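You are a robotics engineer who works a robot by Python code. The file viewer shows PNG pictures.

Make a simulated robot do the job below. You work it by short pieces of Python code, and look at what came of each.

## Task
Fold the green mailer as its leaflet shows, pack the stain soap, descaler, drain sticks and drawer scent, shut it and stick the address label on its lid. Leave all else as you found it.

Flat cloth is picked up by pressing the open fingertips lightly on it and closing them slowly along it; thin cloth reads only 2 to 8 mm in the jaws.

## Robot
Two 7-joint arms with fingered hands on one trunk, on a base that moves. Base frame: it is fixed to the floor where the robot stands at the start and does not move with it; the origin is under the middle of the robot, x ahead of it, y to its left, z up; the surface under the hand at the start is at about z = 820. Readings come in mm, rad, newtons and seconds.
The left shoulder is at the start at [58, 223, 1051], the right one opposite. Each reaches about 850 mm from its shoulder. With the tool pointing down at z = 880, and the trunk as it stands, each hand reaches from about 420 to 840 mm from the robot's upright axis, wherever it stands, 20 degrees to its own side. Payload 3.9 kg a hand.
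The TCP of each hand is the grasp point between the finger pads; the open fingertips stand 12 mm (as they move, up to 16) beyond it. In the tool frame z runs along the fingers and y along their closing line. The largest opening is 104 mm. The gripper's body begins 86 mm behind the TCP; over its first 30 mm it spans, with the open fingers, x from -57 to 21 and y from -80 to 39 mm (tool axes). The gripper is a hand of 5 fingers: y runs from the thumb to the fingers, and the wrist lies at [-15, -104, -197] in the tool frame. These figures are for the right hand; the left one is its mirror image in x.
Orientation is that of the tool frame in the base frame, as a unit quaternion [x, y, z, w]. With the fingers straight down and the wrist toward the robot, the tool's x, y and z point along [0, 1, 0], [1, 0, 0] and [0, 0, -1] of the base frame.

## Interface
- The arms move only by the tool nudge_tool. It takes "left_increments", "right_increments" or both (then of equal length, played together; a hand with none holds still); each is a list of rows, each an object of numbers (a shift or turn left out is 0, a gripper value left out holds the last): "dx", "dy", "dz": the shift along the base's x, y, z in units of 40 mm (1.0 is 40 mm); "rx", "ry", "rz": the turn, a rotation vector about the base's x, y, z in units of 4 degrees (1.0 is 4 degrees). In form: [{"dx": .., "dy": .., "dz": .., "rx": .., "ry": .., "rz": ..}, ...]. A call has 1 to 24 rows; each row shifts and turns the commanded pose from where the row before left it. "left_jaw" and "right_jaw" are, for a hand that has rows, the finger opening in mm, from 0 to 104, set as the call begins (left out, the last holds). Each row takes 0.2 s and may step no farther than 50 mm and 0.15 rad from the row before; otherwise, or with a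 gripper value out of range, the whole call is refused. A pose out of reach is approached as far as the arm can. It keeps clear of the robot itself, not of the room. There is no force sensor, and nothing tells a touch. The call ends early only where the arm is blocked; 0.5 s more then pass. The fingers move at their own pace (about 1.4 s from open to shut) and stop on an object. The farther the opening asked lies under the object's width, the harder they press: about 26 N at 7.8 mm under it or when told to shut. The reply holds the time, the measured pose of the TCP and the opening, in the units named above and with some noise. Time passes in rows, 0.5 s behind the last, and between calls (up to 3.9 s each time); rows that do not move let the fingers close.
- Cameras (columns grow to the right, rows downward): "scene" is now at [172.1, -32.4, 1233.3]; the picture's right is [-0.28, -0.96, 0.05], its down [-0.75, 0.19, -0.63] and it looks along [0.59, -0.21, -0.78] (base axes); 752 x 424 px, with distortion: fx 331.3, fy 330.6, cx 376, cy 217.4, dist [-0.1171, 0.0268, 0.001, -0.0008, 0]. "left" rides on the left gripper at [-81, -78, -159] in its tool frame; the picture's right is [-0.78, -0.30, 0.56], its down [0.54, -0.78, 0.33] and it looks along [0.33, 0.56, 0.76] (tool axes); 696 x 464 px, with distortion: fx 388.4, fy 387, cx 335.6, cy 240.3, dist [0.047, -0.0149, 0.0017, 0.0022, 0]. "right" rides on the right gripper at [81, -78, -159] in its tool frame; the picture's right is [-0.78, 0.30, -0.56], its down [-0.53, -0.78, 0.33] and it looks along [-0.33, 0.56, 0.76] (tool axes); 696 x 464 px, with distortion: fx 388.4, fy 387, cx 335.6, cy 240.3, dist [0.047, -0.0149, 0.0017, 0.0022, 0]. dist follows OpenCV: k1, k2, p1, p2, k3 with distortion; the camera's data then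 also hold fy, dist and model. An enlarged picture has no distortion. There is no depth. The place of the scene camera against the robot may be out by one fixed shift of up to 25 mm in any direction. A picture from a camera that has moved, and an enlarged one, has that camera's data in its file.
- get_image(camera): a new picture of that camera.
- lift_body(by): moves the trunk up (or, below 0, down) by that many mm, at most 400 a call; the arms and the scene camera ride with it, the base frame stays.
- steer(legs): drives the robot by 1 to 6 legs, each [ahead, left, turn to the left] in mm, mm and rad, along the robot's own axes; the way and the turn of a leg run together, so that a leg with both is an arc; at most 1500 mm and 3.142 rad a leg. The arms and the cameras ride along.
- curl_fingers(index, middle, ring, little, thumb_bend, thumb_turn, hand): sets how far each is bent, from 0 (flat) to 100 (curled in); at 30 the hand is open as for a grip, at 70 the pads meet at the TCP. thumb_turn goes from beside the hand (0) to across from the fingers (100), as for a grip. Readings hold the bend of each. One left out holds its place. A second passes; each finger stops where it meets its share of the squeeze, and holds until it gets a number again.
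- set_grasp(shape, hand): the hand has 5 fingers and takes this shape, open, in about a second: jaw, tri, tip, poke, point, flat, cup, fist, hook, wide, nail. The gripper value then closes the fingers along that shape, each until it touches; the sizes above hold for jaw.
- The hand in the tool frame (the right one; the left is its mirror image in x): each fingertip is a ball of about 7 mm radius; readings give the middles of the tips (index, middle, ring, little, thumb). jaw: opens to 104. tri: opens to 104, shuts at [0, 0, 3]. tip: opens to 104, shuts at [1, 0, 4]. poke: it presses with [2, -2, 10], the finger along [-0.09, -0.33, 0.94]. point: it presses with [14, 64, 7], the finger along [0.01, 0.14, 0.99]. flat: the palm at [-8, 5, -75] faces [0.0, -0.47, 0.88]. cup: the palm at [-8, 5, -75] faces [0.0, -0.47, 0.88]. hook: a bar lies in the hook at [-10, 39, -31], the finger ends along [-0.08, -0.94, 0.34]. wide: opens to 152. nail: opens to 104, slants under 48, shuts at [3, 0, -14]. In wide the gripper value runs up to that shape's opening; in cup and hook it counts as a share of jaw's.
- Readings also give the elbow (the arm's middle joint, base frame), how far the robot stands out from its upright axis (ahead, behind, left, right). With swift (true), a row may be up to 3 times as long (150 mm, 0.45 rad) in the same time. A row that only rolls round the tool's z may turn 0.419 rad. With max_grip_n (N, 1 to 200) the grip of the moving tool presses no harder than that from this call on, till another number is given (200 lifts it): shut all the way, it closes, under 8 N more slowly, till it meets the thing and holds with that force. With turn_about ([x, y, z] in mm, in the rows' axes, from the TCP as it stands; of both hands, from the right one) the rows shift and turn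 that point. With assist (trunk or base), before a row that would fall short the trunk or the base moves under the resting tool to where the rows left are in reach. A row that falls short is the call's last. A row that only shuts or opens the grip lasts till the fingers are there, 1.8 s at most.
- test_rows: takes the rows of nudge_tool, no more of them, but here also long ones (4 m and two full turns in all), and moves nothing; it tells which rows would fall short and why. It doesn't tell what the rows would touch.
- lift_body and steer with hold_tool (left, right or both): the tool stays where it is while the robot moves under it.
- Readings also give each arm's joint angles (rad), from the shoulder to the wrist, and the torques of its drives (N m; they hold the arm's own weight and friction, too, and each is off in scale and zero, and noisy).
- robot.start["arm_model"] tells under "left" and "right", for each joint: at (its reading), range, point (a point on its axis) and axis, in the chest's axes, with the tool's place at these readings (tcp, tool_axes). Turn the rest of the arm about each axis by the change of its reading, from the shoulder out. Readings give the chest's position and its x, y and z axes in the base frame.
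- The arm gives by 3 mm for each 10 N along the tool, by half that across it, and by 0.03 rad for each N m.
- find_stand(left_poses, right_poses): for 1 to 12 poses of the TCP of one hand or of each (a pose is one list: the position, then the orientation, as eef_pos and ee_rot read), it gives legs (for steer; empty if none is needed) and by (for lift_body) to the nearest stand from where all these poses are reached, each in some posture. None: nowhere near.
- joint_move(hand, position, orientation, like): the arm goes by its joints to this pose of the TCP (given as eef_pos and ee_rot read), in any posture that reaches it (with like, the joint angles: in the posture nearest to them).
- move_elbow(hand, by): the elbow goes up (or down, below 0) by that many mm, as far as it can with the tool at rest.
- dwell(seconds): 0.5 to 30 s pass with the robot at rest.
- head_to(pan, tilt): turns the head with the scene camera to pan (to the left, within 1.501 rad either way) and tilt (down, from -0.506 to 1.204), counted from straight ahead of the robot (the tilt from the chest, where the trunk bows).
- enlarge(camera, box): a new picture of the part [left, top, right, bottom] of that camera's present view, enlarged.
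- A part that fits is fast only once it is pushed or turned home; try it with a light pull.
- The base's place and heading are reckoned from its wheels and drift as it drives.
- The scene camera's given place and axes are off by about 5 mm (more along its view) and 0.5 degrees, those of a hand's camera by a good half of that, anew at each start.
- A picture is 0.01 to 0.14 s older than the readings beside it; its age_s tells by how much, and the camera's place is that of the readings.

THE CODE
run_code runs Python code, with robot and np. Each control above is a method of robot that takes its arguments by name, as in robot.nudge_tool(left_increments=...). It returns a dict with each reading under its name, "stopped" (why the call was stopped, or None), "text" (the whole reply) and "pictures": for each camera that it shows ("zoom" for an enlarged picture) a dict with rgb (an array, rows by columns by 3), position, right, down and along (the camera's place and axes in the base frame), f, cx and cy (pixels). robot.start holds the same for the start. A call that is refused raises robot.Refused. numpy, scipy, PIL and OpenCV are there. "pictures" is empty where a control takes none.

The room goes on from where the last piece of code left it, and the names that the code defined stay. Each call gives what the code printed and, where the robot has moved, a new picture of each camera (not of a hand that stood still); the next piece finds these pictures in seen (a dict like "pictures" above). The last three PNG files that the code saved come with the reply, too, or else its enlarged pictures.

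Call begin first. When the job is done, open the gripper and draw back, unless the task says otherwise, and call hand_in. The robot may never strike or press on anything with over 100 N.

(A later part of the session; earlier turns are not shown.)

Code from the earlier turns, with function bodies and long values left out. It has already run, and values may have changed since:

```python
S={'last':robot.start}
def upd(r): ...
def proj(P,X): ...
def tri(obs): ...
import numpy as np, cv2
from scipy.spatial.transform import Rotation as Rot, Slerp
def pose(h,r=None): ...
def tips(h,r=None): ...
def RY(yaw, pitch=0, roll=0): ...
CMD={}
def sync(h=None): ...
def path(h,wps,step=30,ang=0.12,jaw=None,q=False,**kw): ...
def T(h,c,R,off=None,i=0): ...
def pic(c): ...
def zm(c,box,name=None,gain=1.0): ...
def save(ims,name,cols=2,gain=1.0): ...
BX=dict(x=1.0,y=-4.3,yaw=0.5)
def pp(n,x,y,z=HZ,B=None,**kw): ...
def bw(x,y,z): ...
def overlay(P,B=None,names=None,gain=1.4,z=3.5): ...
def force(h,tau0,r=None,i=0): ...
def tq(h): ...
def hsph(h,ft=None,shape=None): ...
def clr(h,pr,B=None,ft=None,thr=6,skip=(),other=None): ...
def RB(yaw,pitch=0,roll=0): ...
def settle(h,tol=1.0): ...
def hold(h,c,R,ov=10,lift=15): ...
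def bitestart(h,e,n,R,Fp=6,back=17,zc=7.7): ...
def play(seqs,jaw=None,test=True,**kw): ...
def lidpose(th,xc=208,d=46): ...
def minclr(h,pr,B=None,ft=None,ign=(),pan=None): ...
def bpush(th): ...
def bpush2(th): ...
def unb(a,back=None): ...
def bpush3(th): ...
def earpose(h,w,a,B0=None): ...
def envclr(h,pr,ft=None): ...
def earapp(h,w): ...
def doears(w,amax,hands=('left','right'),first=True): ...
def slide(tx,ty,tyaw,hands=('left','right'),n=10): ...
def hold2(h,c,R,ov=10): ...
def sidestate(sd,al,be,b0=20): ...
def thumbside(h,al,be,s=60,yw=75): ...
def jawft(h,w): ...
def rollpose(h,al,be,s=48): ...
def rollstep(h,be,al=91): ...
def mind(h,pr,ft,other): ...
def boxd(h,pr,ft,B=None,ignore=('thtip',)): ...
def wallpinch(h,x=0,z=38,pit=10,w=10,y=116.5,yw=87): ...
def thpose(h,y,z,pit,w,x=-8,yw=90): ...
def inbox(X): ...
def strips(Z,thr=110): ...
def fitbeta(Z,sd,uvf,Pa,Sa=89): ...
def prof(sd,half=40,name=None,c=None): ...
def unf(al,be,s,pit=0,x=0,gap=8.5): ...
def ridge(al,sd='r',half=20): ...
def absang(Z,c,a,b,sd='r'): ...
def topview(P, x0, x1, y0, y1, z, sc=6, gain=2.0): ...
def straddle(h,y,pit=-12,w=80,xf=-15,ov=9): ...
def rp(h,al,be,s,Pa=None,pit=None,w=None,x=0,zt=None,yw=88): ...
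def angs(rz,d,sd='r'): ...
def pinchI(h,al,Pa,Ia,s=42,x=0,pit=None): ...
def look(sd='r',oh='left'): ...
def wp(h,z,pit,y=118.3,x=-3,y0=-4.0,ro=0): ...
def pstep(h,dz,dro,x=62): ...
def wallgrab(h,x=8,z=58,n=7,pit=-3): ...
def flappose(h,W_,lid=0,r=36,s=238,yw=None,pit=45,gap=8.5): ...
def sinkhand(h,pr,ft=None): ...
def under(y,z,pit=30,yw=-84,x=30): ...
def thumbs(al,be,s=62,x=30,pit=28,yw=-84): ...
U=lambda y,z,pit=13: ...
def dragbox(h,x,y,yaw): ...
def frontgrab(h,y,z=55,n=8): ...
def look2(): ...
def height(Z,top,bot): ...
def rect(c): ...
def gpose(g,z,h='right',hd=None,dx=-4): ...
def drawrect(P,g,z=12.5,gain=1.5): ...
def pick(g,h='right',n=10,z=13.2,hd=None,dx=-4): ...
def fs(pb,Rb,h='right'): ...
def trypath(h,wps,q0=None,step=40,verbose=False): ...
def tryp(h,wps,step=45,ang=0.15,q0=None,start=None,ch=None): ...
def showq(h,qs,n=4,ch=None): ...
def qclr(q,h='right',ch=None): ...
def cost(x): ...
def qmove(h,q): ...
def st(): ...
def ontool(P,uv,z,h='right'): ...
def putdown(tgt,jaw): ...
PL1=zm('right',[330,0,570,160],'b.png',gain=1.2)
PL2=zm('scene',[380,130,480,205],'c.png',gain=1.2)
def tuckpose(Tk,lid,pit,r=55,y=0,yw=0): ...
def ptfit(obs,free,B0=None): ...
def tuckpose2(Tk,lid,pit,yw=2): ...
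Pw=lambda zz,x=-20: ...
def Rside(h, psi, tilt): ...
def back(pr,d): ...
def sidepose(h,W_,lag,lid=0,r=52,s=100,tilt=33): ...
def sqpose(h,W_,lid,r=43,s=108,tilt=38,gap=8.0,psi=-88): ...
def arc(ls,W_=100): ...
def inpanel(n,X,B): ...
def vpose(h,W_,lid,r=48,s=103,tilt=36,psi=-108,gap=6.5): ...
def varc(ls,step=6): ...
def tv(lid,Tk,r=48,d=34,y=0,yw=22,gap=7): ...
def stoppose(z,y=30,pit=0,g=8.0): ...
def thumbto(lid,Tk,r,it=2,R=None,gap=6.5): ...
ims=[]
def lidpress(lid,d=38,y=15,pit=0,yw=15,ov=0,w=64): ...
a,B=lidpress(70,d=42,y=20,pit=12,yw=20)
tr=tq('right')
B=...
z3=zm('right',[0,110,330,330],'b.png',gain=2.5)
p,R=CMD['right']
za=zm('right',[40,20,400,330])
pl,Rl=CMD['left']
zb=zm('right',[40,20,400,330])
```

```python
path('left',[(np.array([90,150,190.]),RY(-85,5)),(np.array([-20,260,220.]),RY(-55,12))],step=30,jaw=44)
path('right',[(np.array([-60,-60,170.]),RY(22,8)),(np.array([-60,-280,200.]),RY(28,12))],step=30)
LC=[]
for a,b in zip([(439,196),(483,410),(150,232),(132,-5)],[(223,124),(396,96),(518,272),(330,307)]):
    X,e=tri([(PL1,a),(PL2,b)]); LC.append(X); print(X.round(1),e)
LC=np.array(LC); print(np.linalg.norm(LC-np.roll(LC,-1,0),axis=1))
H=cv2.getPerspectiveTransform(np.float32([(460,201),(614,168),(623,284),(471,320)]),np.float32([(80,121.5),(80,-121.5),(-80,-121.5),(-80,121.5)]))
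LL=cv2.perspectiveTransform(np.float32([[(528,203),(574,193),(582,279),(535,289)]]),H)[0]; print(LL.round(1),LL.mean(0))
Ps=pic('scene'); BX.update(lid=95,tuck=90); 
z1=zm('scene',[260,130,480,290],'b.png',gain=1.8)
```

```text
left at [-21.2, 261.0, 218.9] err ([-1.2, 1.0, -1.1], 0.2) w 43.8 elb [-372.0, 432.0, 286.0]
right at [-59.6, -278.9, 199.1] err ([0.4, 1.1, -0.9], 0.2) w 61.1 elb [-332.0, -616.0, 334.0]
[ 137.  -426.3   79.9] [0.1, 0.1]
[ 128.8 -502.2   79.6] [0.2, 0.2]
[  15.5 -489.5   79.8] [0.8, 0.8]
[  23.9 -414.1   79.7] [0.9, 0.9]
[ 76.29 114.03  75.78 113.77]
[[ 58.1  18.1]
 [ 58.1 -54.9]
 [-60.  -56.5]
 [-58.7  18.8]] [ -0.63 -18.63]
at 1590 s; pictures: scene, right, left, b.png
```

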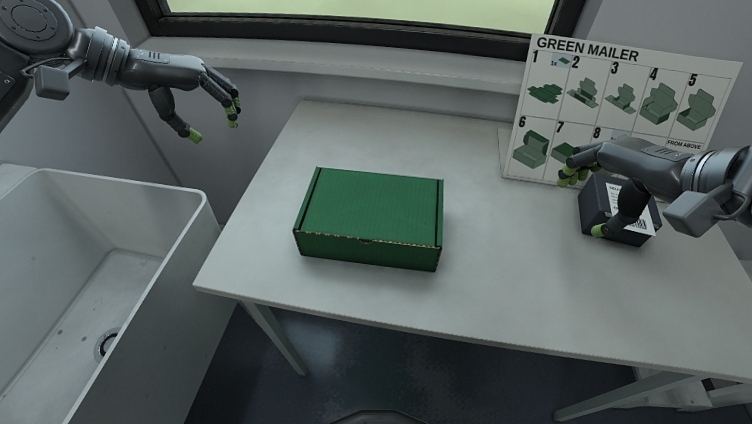

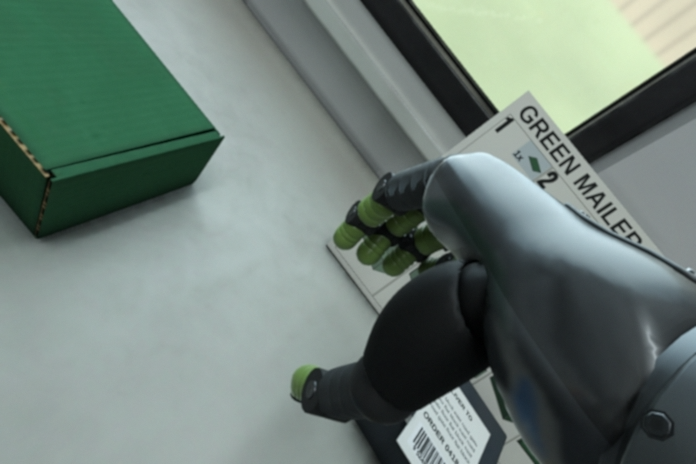

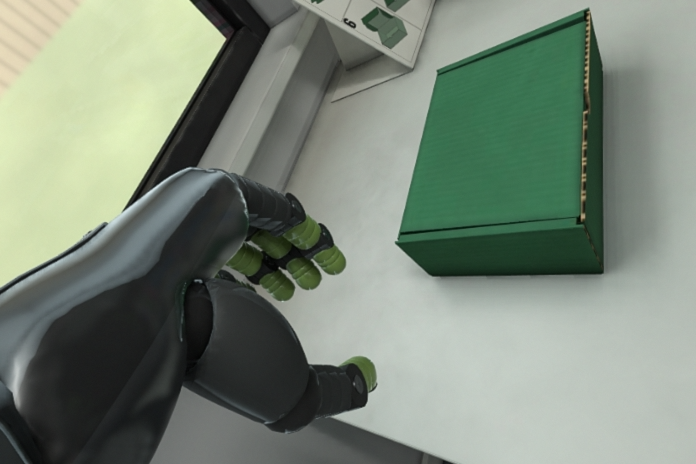

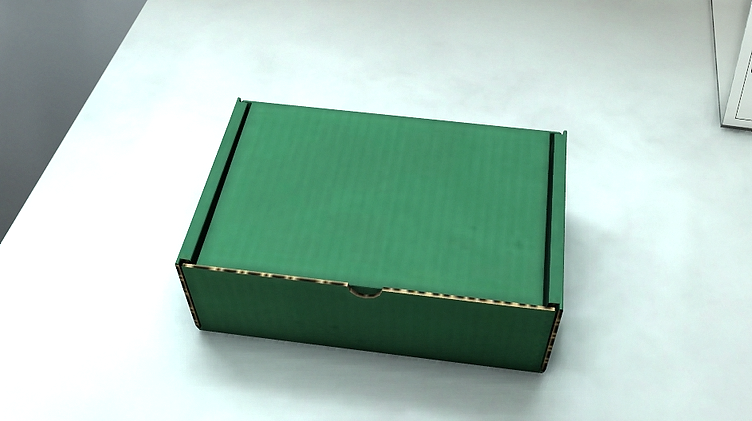

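```python
upd(robot.set_grasp(shape='tri',hand='right')); print(S['last']['right_fingertips'])
path('right',[(None,None)]*6,jaw=0,max_grip_n=8,q=True); print(S['last']['right_fingertips']); ft0=np.array(S['last']['right_fingertips'])
path('right',[(None,None)]*4,jaw=26,q=True); print(S['last']['right_fingertips']); ft1=np.array(S['last']['right_fingertips'])
Lc=LC.mean(0); Lu=(LC[0]+LC[1]-LC[2]-LC[3]); Lu/=np.linalg.norm(Lu); Lh=np.degrees(np.arctan2(Lu[1],Lu[0])); print(Lc,Lh)
gp=Lc-Lu*(57-14)
for pit in (58,64,68):
    pr=T('right',gp,RY(Lh,pit),[0,0,3]); N_,C_,r_=hsph('right',ft1); X=pr[0]+pr[1].apply(C_)
    d=np.hypot(np.maximum(-183-X[:,0],0),X[:,2])-r_; print(pit,pr[0].round(),N_[d.argmin()],d.min().round(),envclr('right',pr,ft=ft1))
pr=T('right',gp,RY(Lh,62),[0,0,3])
tryp('right',[(pr[0]+[-60,30,70],RY(10,45)),(pr[0]-Lu*45,pr[1]),pr])
```

```text
[[8.3, 57.9, 3.0], [-8.7, 58.1, 3.9], [-24.9, -6.6, -53.6], [-37.0, -8.2, -56.0], [0.3, -58.9, 1.7]]
[[9.2, 38.9, 4.1], [-8.7, 3.6, 5.6], [-25.3, -7.0, -54.9], [-35.9, -7.9, -62.0], [-0.7, -6.1, 2.7]]
[[8.6, 20.2, 3.8], [-8.9, 19.6, 3.1], [-25.3, -7.0, -54.9], [-35.9, -7.9, -62.0], [-0.8, -22.1, 2.9]]
[  76.29 -458.03   79.75] -6.279780013244539
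58 [  31. -453.   81.] thip 45.0 [('leaf', 'f0tip', 165), ('disp', 'thtip', -8)]
64 [  31. -453.   81.] wrist 26.0 [('leaf', 'f0tip', 167), ('disp', 'thtip', -8)]
68 [  31. -453.   81.] wrist 11.0 [('leaf', 'thtip', 166), ('disp', 'thtip', -8)]
0 [ -54. -309.  190.] e0.0 m0.01 [ 1.15  1.7  -1.08  2.48  0.94 -0.77  0.85] elb [-382. -626.  355.] wr [-196. -387.  344.]
3 [ -35. -394.  161.] e0.0 m0.06 [ 1.41  1.93 -1.78  2.42 -0.33 -0.46  1.77] elb [-460. -627.  351.] wr [-231. -456.  251.]
6 [ -19. -440.  104.] e0.0 m0.26 [ 1.15  1.66 -2.    2.23 -1.08 -1.19  2.38] elb [-378. -626.  333.] wr [-241. -451.  127.]
8 [  31. -453.   81.] e0.0 m0.47 [ 0.8   1.46 -1.65  2.01 -1.04 -1.33  2.4 ] elb [-329. -613.  293.] wr [-193. -444.   82.]
at 1599 s; pictures: scene, right
```

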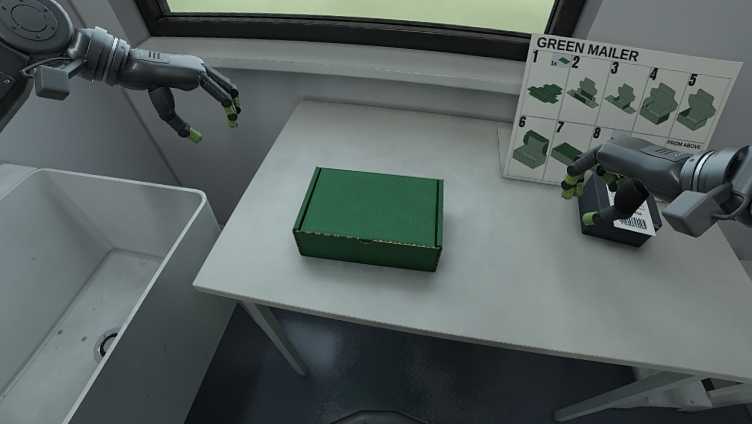

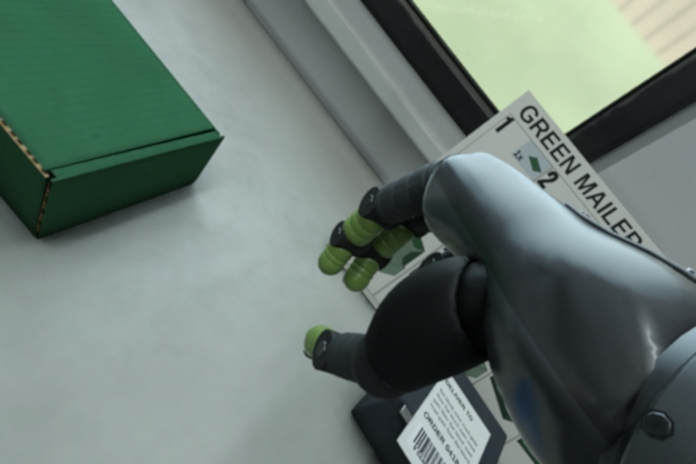

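```python
pr=T('right',gp,RY(Lh,63),[0,-1,3])
wps=[(np.array([-10,-330,190.]),RY(20,20)),(np.array([0,-420,150.]),RY(5,48)),(pr[0]-Lu*45+[0,0,12],pr[1]),(pr[0]-Lu*40,pr[1])]
path('right',wps,step=20,jaw=30,max_grip_n=15); settle('right')
upd(robot.head_to(pan=-0.6,tilt=0.8))
def drawlab(P,C,gain=1.3):
    im=np.clip(P['rgb']*float(gain),0,255).astype(np.uint8).copy(); cv2.polylines(im,[(proj(P,C)*8).astype(np.int32)],True,(255,0,0),1,cv2.LINE_AA,3); return im
Pr=pic('right'); z1=zm('scene',[370,120,520,230]); save([drawlab(Pr,LC),drawlab(z1,LC)],'a.png',cols=1); print(tips('right').round(1))
```

```text
right at [-8.5, -447.7, 80.8] err ([-0.1, 1.0, -1.2], 0.3) w 29.0 elb [-328.0, -618.0, 301.0]
right rebased [-0.2  0.9 -0.9] 0.3
[[   8.2 -438.8  100.5]
 [   5.8 -457.   100.7]
 [ -61.  -466.2  102. ]
 [ -68.8 -476.   104.5]
 [ -15.5 -446.2   60.9]]
at 1605 s; pictures: scene, right, a.png
```

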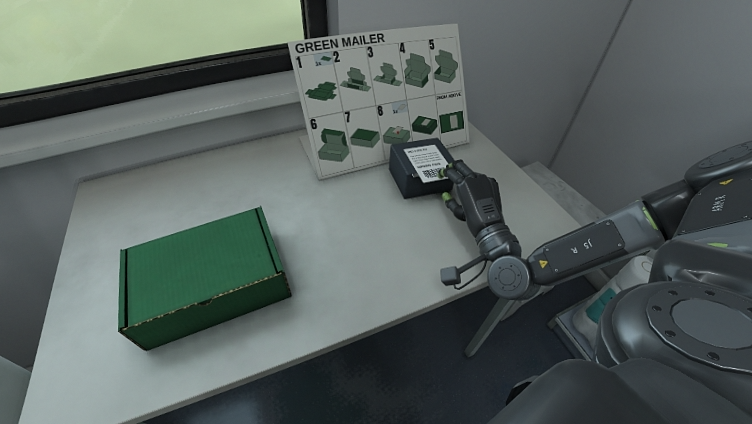

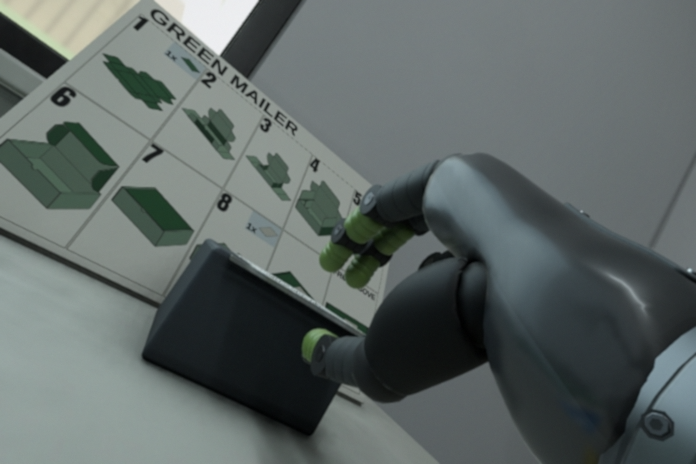

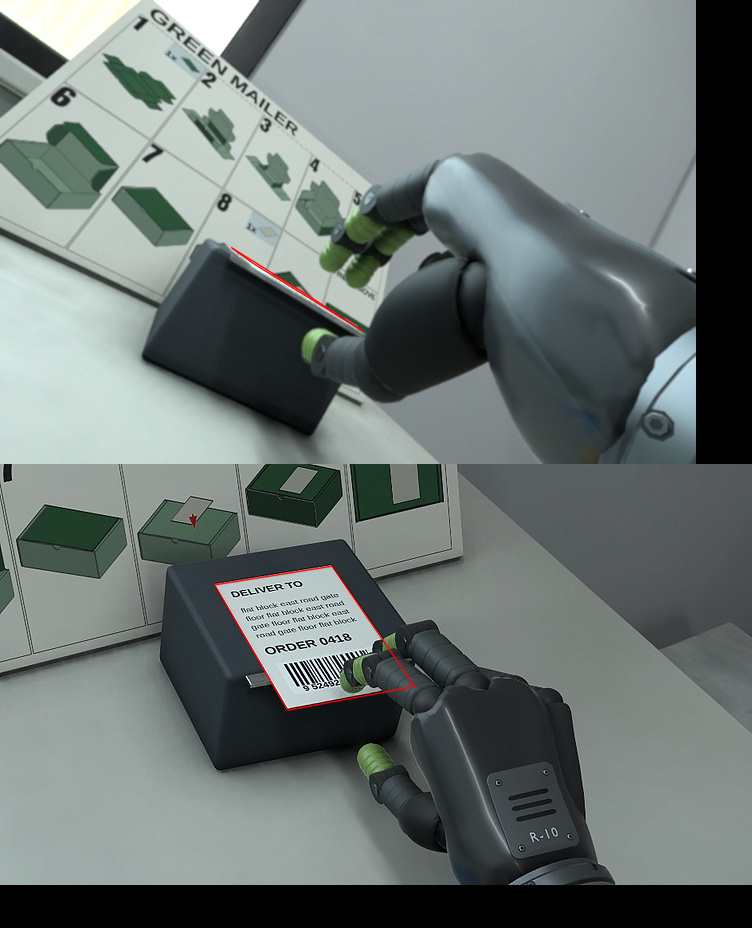

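```python
g0=(pr[0]+Lu*2-[0,0,1],pr[1])
path('right',[g0],step=8); settle('right')
path('right',[(None,None)]*3,jaw=10,q=True); r=path('right',[(None,None)]*5,jaw=0,max_grip_n=15); print(r['right_fingertips']); tr=tq('right')
z1=zm('scene',[370,120,520,230]); z3=zm('right',[180,190,420,380]); save([drawlab(z3,LC,1.8),drawlab(z1,LC)],'a.png',cols=1)
```

```text
right at [34.8, -453.5, 81.9] err ([1.5, -0.2, 0.9], 0.3) w 29.0 elb [-318.0, -611.0, 299.0]
right rebased [ 1.6 -0.4  1. ] 0.3
right at [34.2, -455.3, 82.1] err ([0.9, -2.0, 1.1], 0.4) w 1.4 elb [-314.0, -612.0, 299.0]
[[9.2, 6.3, 2.9], [-8.2, 5.8, 2.7], [-25.1, -7.3, -62.9], [-35.8, -7.0, -67.8], [0.2, -7.1, 2.1]]
at 1611 s; pictures: scene, right, a.png
```

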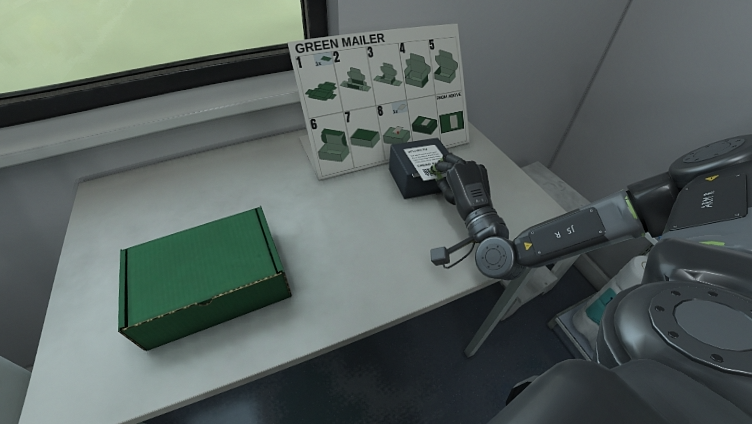

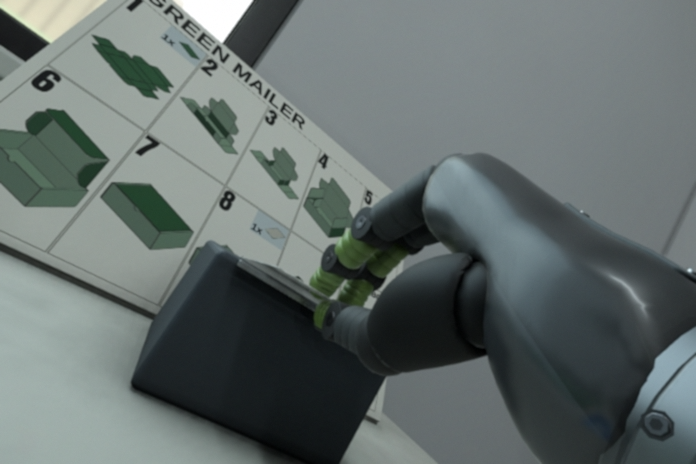

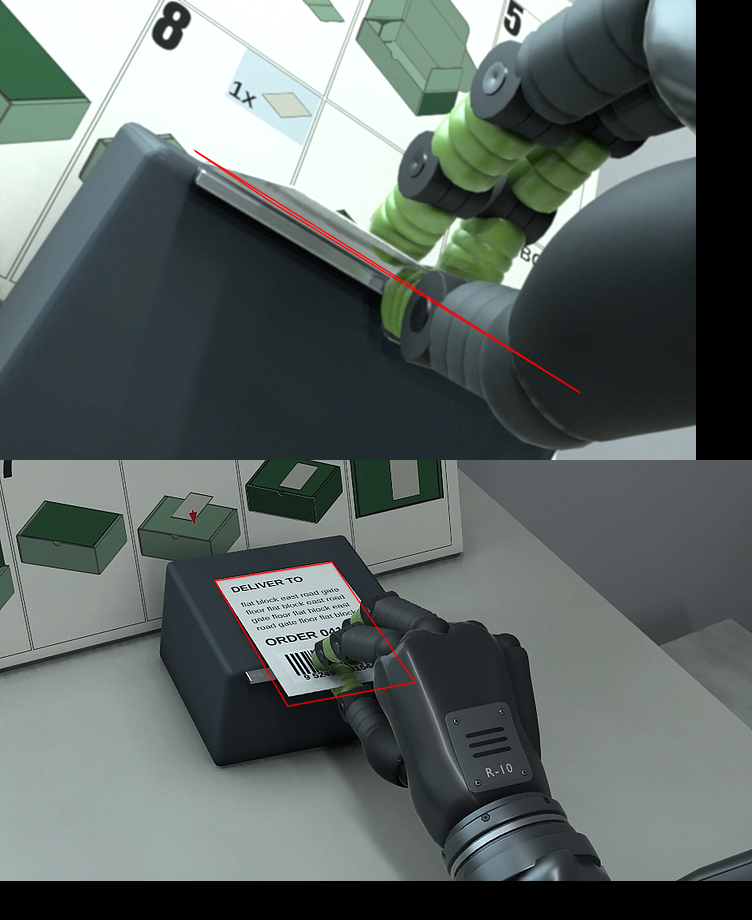

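```python
ims=[]
for d,z in [(4,8),(12,18),(25,35)]:
    path('right',[(g0[0]-Lu*d+[0,0,z],g0[1])],step=3); print(force('right',tr).round(1),S['last']['right_fingertips'][4])
    z1=zm('scene',[370,110,520,220]); ims.append(drawlab(z1,LC))
z3=zm('right',[180,190,480,400]); ims.append(np.clip(z3['rgb']*1.8,0,255).astype(np.uint8)); save(ims,'a.png',cols=2)
```

```text
right at [28.9, -453.9, 88.3] err ([-0.5, -1.0, -0.7], 0.4) w 0.9 elb [-322.0, -613.0, 305.0]
[-0.4 -0.1 -2. ] [-0.3, -5.7, 1.8]
right at [21.6, -452.2, 98.4] err ([0.1, -0.2, -0.6], 0.3) w 0.8 elb [-334.0, -617.0, 308.0]
[ 3.  -0.2 -2.8] [-0.3, -5.7, 1.8]
right at [7.5, -449.7, 115.6] err ([-0.9, 0.9, -0.4], 0.3) w 1.0 elb [-350.0, -620.0, 313.0]
[ 2.6 -0.1 -2.8] [0.0, -4.5, 2.2]
at 1615 s; pictures: scene, right, a.png
```

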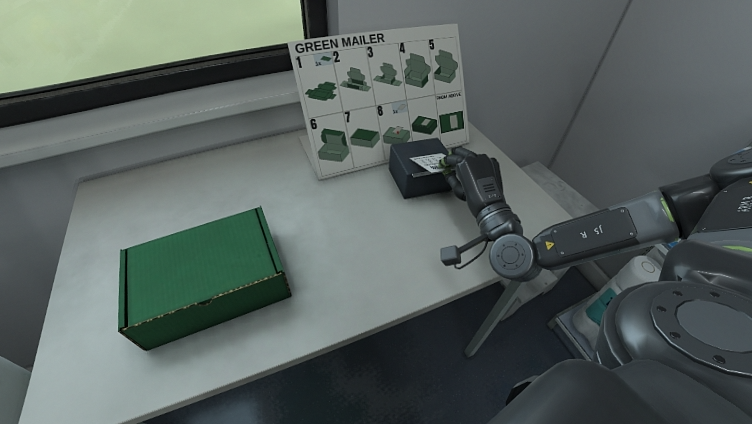

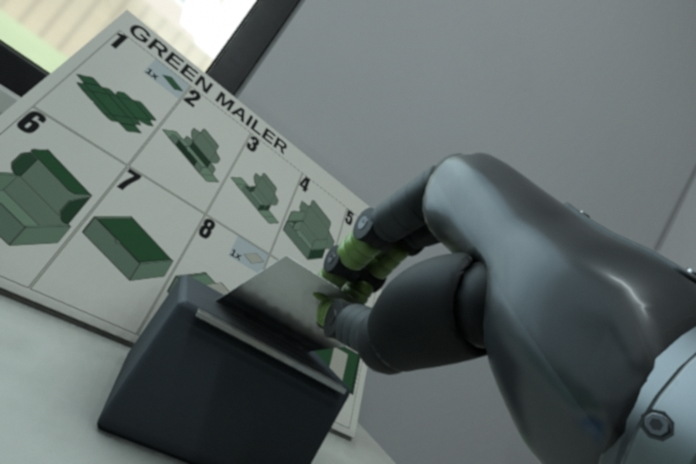

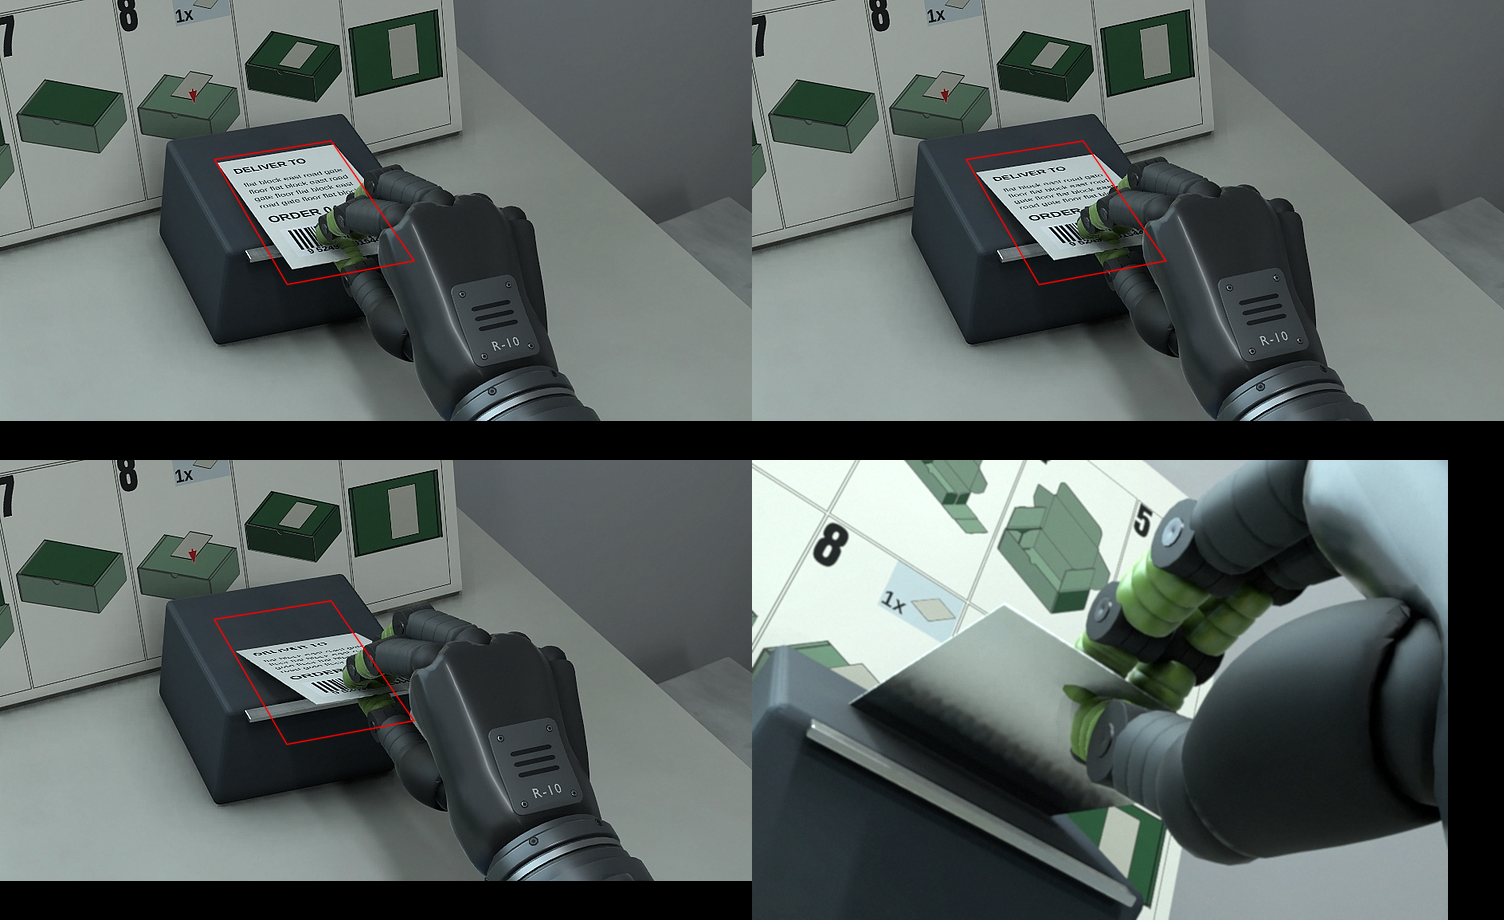

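```python
path('right',[(g0[0]-Lu*30+[0,0,60],g0[1]),(g0[0]-Lu*30+[0,0,100],g0[1])],step=8)
wps=[(np.array([-10,-330,200.]),RY(0,58)),(np.array([-40,-170,200.]),RY(2,58))]
tryp('right',wps+[(np.array([-50,-5,170.]),RY(2,62)),(np.array([-50,-5,125.]),RY(2,62))])
z1=zm('scene',[380,90,530,200],'b.png',gain=1.5); z3=zm('right',[180,190,480,400],'c.png',gain=1.8); print(S['last']['right_fingertips'])
```

```text
right at [1.9, -450.2, 179.6] err ([-1.6, -0.2, -1.4], 0.4) w 0.4 elb [-398.0, -628.0, 334.0]
0 [  -1. -410.  187.] e0.0 m0.08 [ 1.17  1.68 -1.77  2.4  -0.85 -1.22  2.13] elb [-379. -627.  334.] wr [-225. -409.  190.]
2 [ -10. -330.  200.] e18.7 m0.00 [ 1.06  1.5  -1.6   2.48 -0.74 -1.29  1.95] elb [-329. -615.  308.] wr [-223. -351.  203.]
3 [ -18. -290.  200.] e31.3 m0.00 [ 1.    1.33 -1.57  2.48 -0.77 -1.43  1.84] elb [-288. -595.  274.] wr [-225. -310.  192.]
4 [ -25. -250.  200.] e35.6 m0.00 [ 0.91  1.13 -1.47  2.48 -0.78 -1.56  1.67] elb [-252. -562.  229.] wr [-231. -263.  188.]
5 [ -32. -210.  200.] e31.2 m0.00 [ 0.79  0.92 -1.33  2.48 -0.8  -1.64  1.47] elb [-234. -520.  176.] wr [-242. -218.  193.]
6 [ -40. -170.  200.] e19.1 m0.00 [ 0.66  0.72 -1.18  2.48 -0.84 -1.64  1.24] elb [-237. -473.  122.] wr [-255. -181.  203.]
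9 [-48. -46. 178.] e0.0 m0.26 [ 0.38  0.2  -1.05  2.22 -1.15 -1.39  0.98] elb [-303. -327.   26.] wr [-270.  -69.  182.]
11 [-50.  -5. 125.] e0.0 m0.47 [ 0.29  0.1  -1.07  2.   -1.33 -1.28  1.16] elb [-337. -302.   14.] wr [-273.  -28.  125.]
[[6.5, 4.9, 2.3], [-10.3, 5.5, 3.2], [-25.0, -4.4, -65.8], [-37.0, -5.5, -71.6], [-1.7, -5.4, 2.1]]
at 1618 s; pictures: scene, right, b.png, c.png
```

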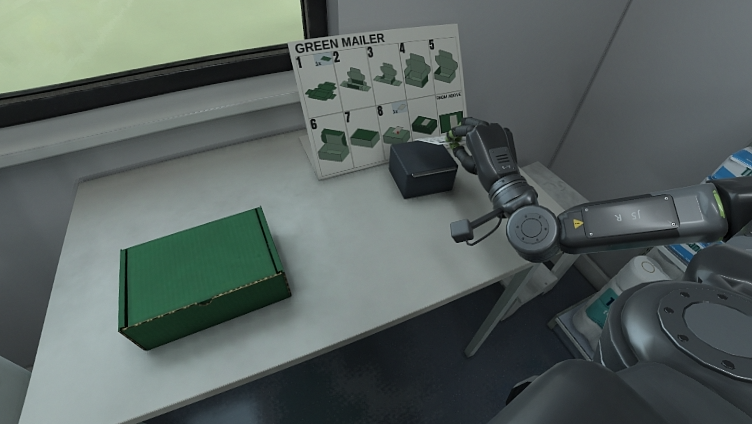

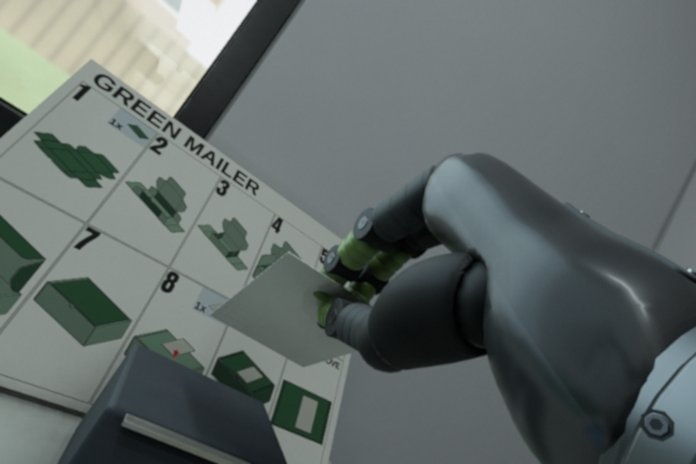

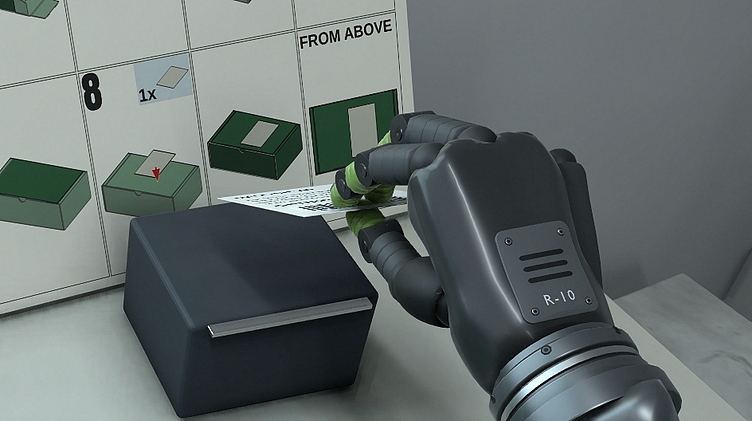

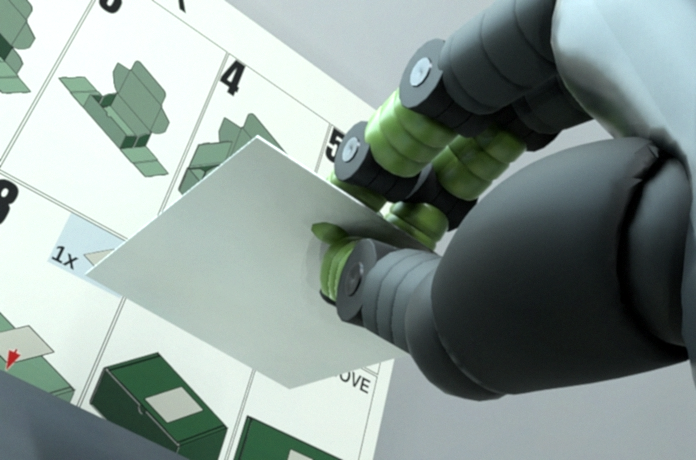

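```python
from scipy.optimize import least_squares
LM=np.array([[57,38,0],[57,-38,0],[-57,-38,0],[-57,38,0.]])  # far-left, far-right, near-right, near-left
def labfit(obs,c0,R0):
    def f(v):
        C=c0+v[:3]+(Rot.from_rotvec(v[3:])*R0).apply(LM); return np.concatenate([proj(P,C[i])[0]-uv for P,i,uv in obs])
    r=least_squares(f,np.zeros(6),x_scale=[1,1,1,.01,.01,.01]); print(f(r.x).round(1)); return c0+r.x[:3],Rot.from_rotvec(r.x[3:])*R0
p,R=pose('right'); R0=Rot.from_euler('zy',[Lh,25],degrees=True)
c,Rl_=labfit([(z3,3,(257,136)),(z3,0,(86,272)),(z3,1,(291,388)),(z1,0,(219,198)),(z1,3,(304,216))],p+R0.apply([42,0,0]),R0)
Lt=(R.inv().apply(c-p),R.inv()*Rl_); print(Lt[0].round(1),Lt[1].as_matrix().round(3),Rl_.as_euler('ZYX',degrees=True).round(1))
print('tips in label',Rl_.inv().apply(tips('right')[[0,1,4]]-c).round(1))
r=upd(robot.steer(legs=[[-90,0,0]])); sync(); print(S['last']['robot x, y, heading'],pose('right')[0],pose('left')[0])
upd(robot.head_to(pan=0,tilt=0.85)); z1=zm('scene',[260,110,480,270],'b.png',gain=1.8)
```

```text
[-1.1 -0.8  1.3  0.8 -2.5 -1.   2.6 -0.2  2.2  0.4]
[-4.1  2.4 44.8] [[-0.03  1.   -0.04]
 [-0.05  0.04  1.  ]
 [ 1.    0.04  0.05]] [-8.6 30.1  0.7]
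tips in label [[-42.9   9.1  -0.1]
 [-41.5  -7.6   1.1]
 [-42.3   0.6 -10.1]]
[-51.1, 181.6, -0.193] [ -85.43 -466.03  180.  ] [-108.47  243.    219.5 ]
at 1621 s; pictures: scene, right, left, b.png
```

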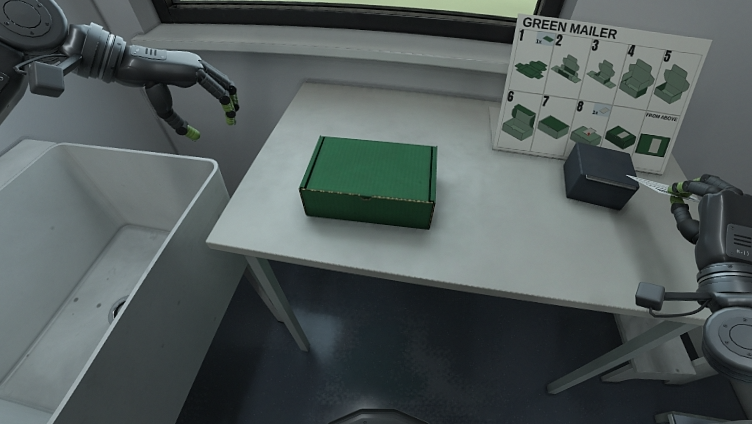

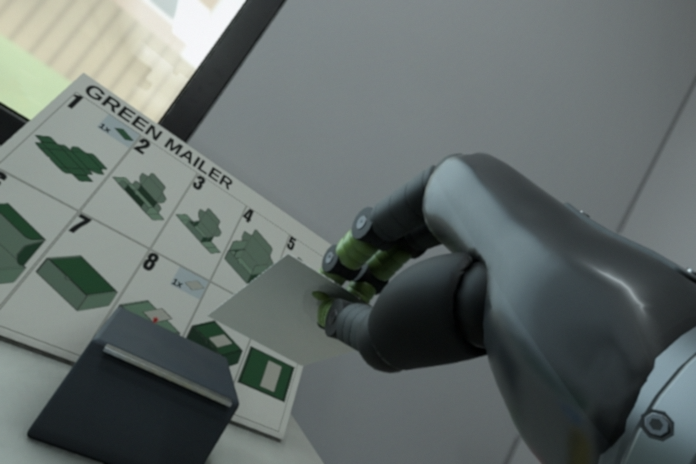

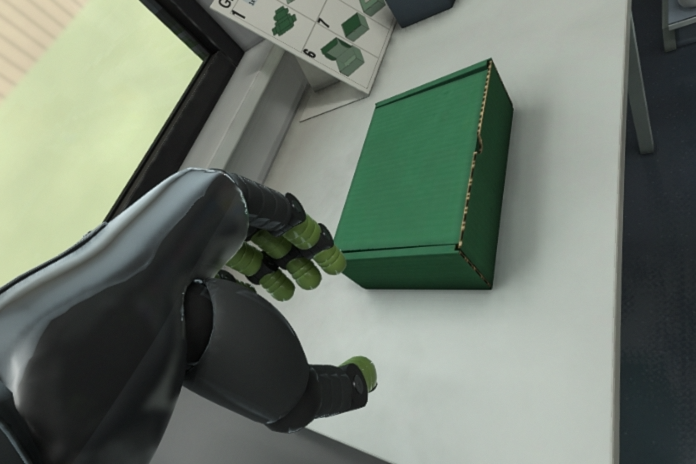

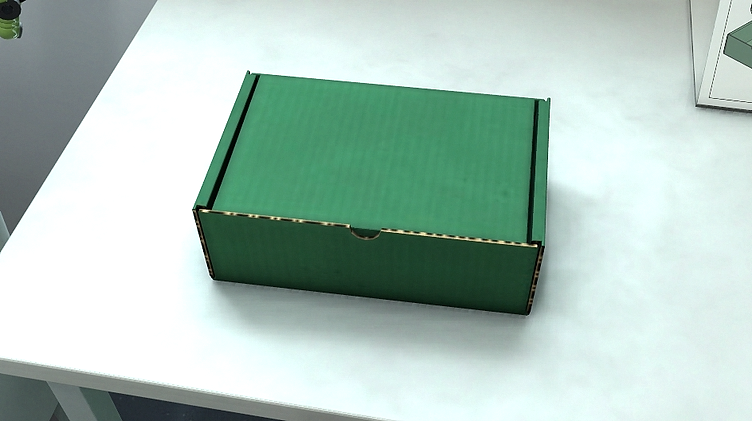

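```python
path('left',[(np.array([-110,270,240.]),RY(-55,12))],q=True)
r=upd(robot.steer(legs=[[0,0,-0.15]])); sync(); print(S['last']['robot x, y, heading'],pose('right')[0],pose('left')[0])
upd(robot.head_to(pan=0.15,tilt=0.85)); z1=zm('scene',[260,110,480,270],'b.png',gain=1.8); Pl=pic('left')
save([overlay(z1,gain=1.8),overlay(Pl)],'a.png',cols=1)
```

```text
[-54.0, 179.7, -0.348] [-146.49 -535.86  180.2 ] [-58.82 194.99 238.2 ]
at 1625 s; pictures: scene, right, left, b.png, a.png
```

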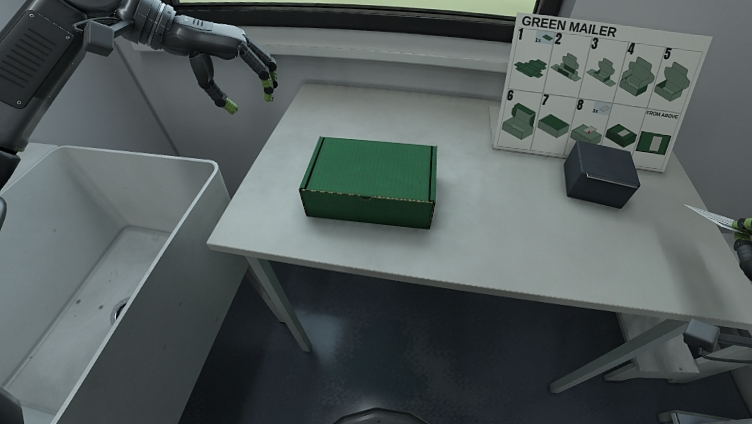

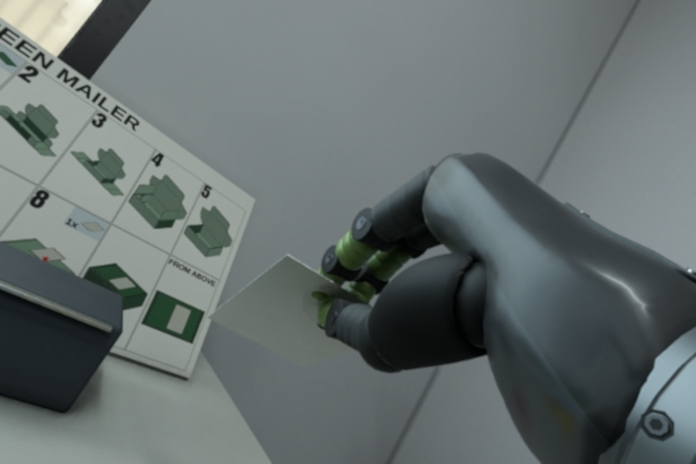

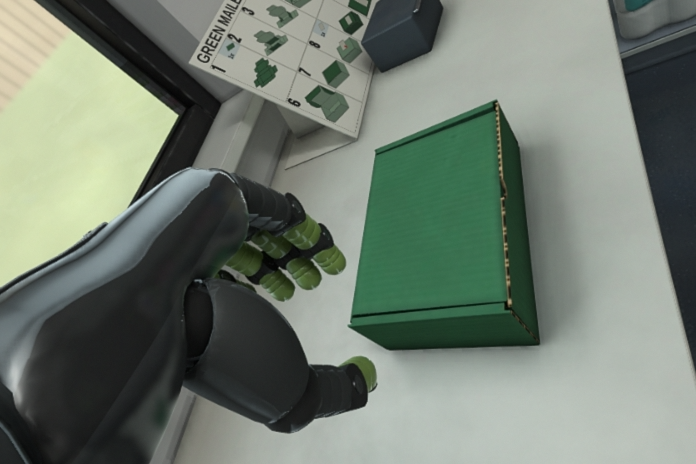

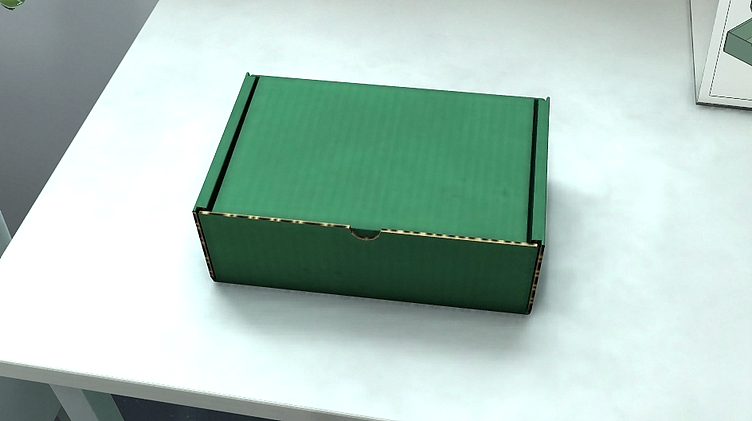

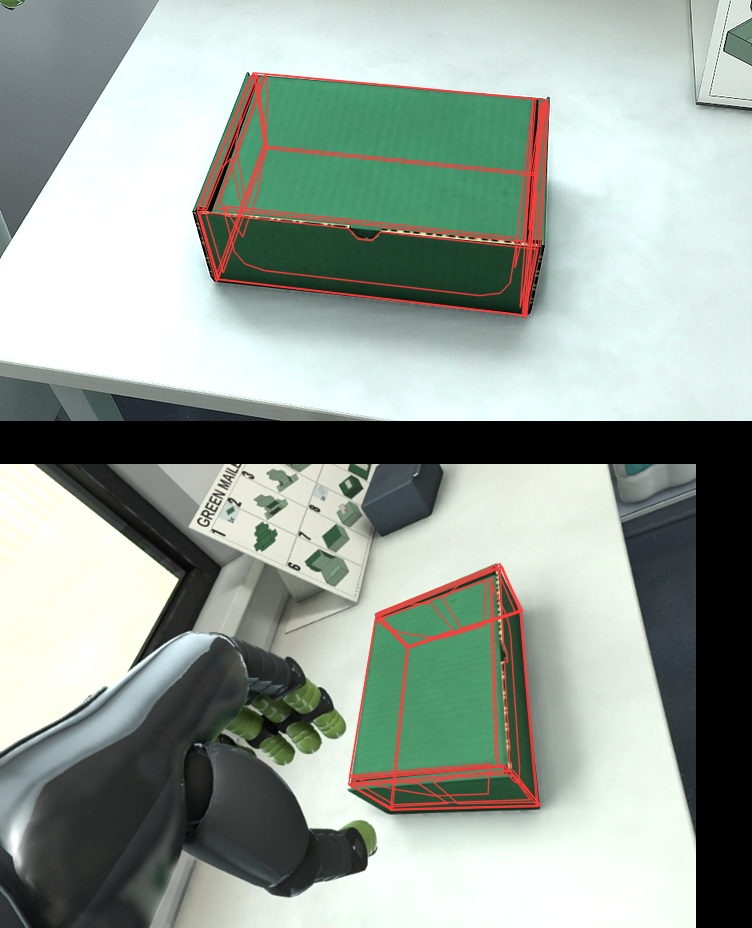

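```python
def labpose(dz,inc=30,dx=0,dy=0,dyaw=0):
    Rl=Rot.from_euler('ZY',[BX['yaw']+dyaw,inc],degrees=True); c=bw(58+dx,-18.6+dy,81.5+dz)-Rl.apply([57,0,0])
    R=Rl*Lt[1].inv(); return (c-R.apply(Lt[0]),R)
def labnow():
    p,R=pose('right'); return p+R.apply(Lt[0])+(R*Lt[1]).apply(LM)
def pinpose(x,y,z,hd=-80,pit=22,w=60): return T('left',bw(x,y,z+7),RB(hd,pit),jawft('left',w)[4])
print(labpose(0)[0],clr('right',labpose(0),ft=ft1,thr=20))
pl=pinpose(56,-18.6,82); print(clr('left',pl,ft=jawft('left',60),thr=15,other=labpose(0)))
wps=[(np.array([-80,-400,210.]),RY(-5,55)),(np.array([-50,-200,210.]),RY(2,55)),labpose(60,33),labpose(15)]
tryp('right',wps+[labpose(0)],step=60); tryp('left',[(pl[0]+[0,60,60],pl[1]),pl],step=80)
```

```text
[-42.32  -3.36 128.14] F:thip+10,th+18 lid:thip+11,th+17 tuck:thip+11
lid:thtip-0,th+7,thip+12
0 [-124. -491.  190.] e0.0 m0.11 [ 1.19  1.64 -1.73  2.37 -0.79 -1.17  2.1 ] elb [-538. -654.  329.] wr [-346. -461.  197.]
3 [ -72. -350.  210.] e0.0 m0.09 [ 1.11  1.23 -1.39  2.39 -0.41 -1.25  1.67] elb [-423. -625.  271.] wr [-294. -353.  238.]
6 [ -50. -200.  210.] e0.0 m0.23 [ 1.    0.7  -1.24  2.26 -0.43 -1.42  1.36] elb [-322. -516.  182.] wr [-271. -223.  238.]
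9 [-42. -52. 197.] e0.0 m0.54 [ 0.85  0.2  -1.18  1.94 -0.72 -1.38  1.19] elb [-306. -366.  109.] wr [-263.  -84.  210.]
12 [-42.  -3. 128.] e0.0 m0.44 [ 0.69  0.07 -1.21  1.67 -1.04 -1.22  1.37] elb [-345. -324.   70.] wr [-263.  -38.  125.]
0 [-21. 138. 214.] e0.0 m0.65 [ 1.32  0.82 -0.88  1.31  1.91 -1.32 -0.82] elb [-339.  356.  271.] wr [-63. 286. 377.]
3 [ 54.  -6. 135.] e0.0 m0.69 [ 1.28  0.33 -0.81  0.81  1.81 -1.29 -1.16] elb [-262.  223.  235.] wr [ 32. 164. 279.]
4 [ 54. -36. 105.] e0.0 m0.64 [ 1.23  0.27 -0.8   0.79  1.76 -1.24 -1.17] elb [-261.  203.  219.] wr [ 32. 134. 249.]
at 1625 s; pictures: none, as the robot has not moved
```

```python
path('right',wps,step=20,ang=0.06); settle('right')
Pl=pic('left'); Pr=pic('right'); z1=zm('scene',[280,110,480,250]); z3=zm('right',[180,190,480,400]); z2=zm('left',[330,80,600,330])
TG=np.array([bw(1+a,-18.6+b,80.5) for a,b,_ in LM])
def dl(P,g=1.5):
    im=drawlab(P,labnow(),g); cv2.polylines(im,[(proj(P,TG)*8).astype(np.int32)],True,(255,255,0),1,cv2.LINE_AA,3); return im
save([dl(z1),dl(z3),dl(z2)],'a.png',cols=1)
```

```text
right at [-42.7, -0.9, 144.1] err ([-0.4, 2.5, 1.0], 0.1) w 0.0 elb [-237.0, -332.0, 211.0]
right rebased [-0.1  1.4 -1.1] 0.2
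at 1634 s; pictures: scene, right, a.png
```

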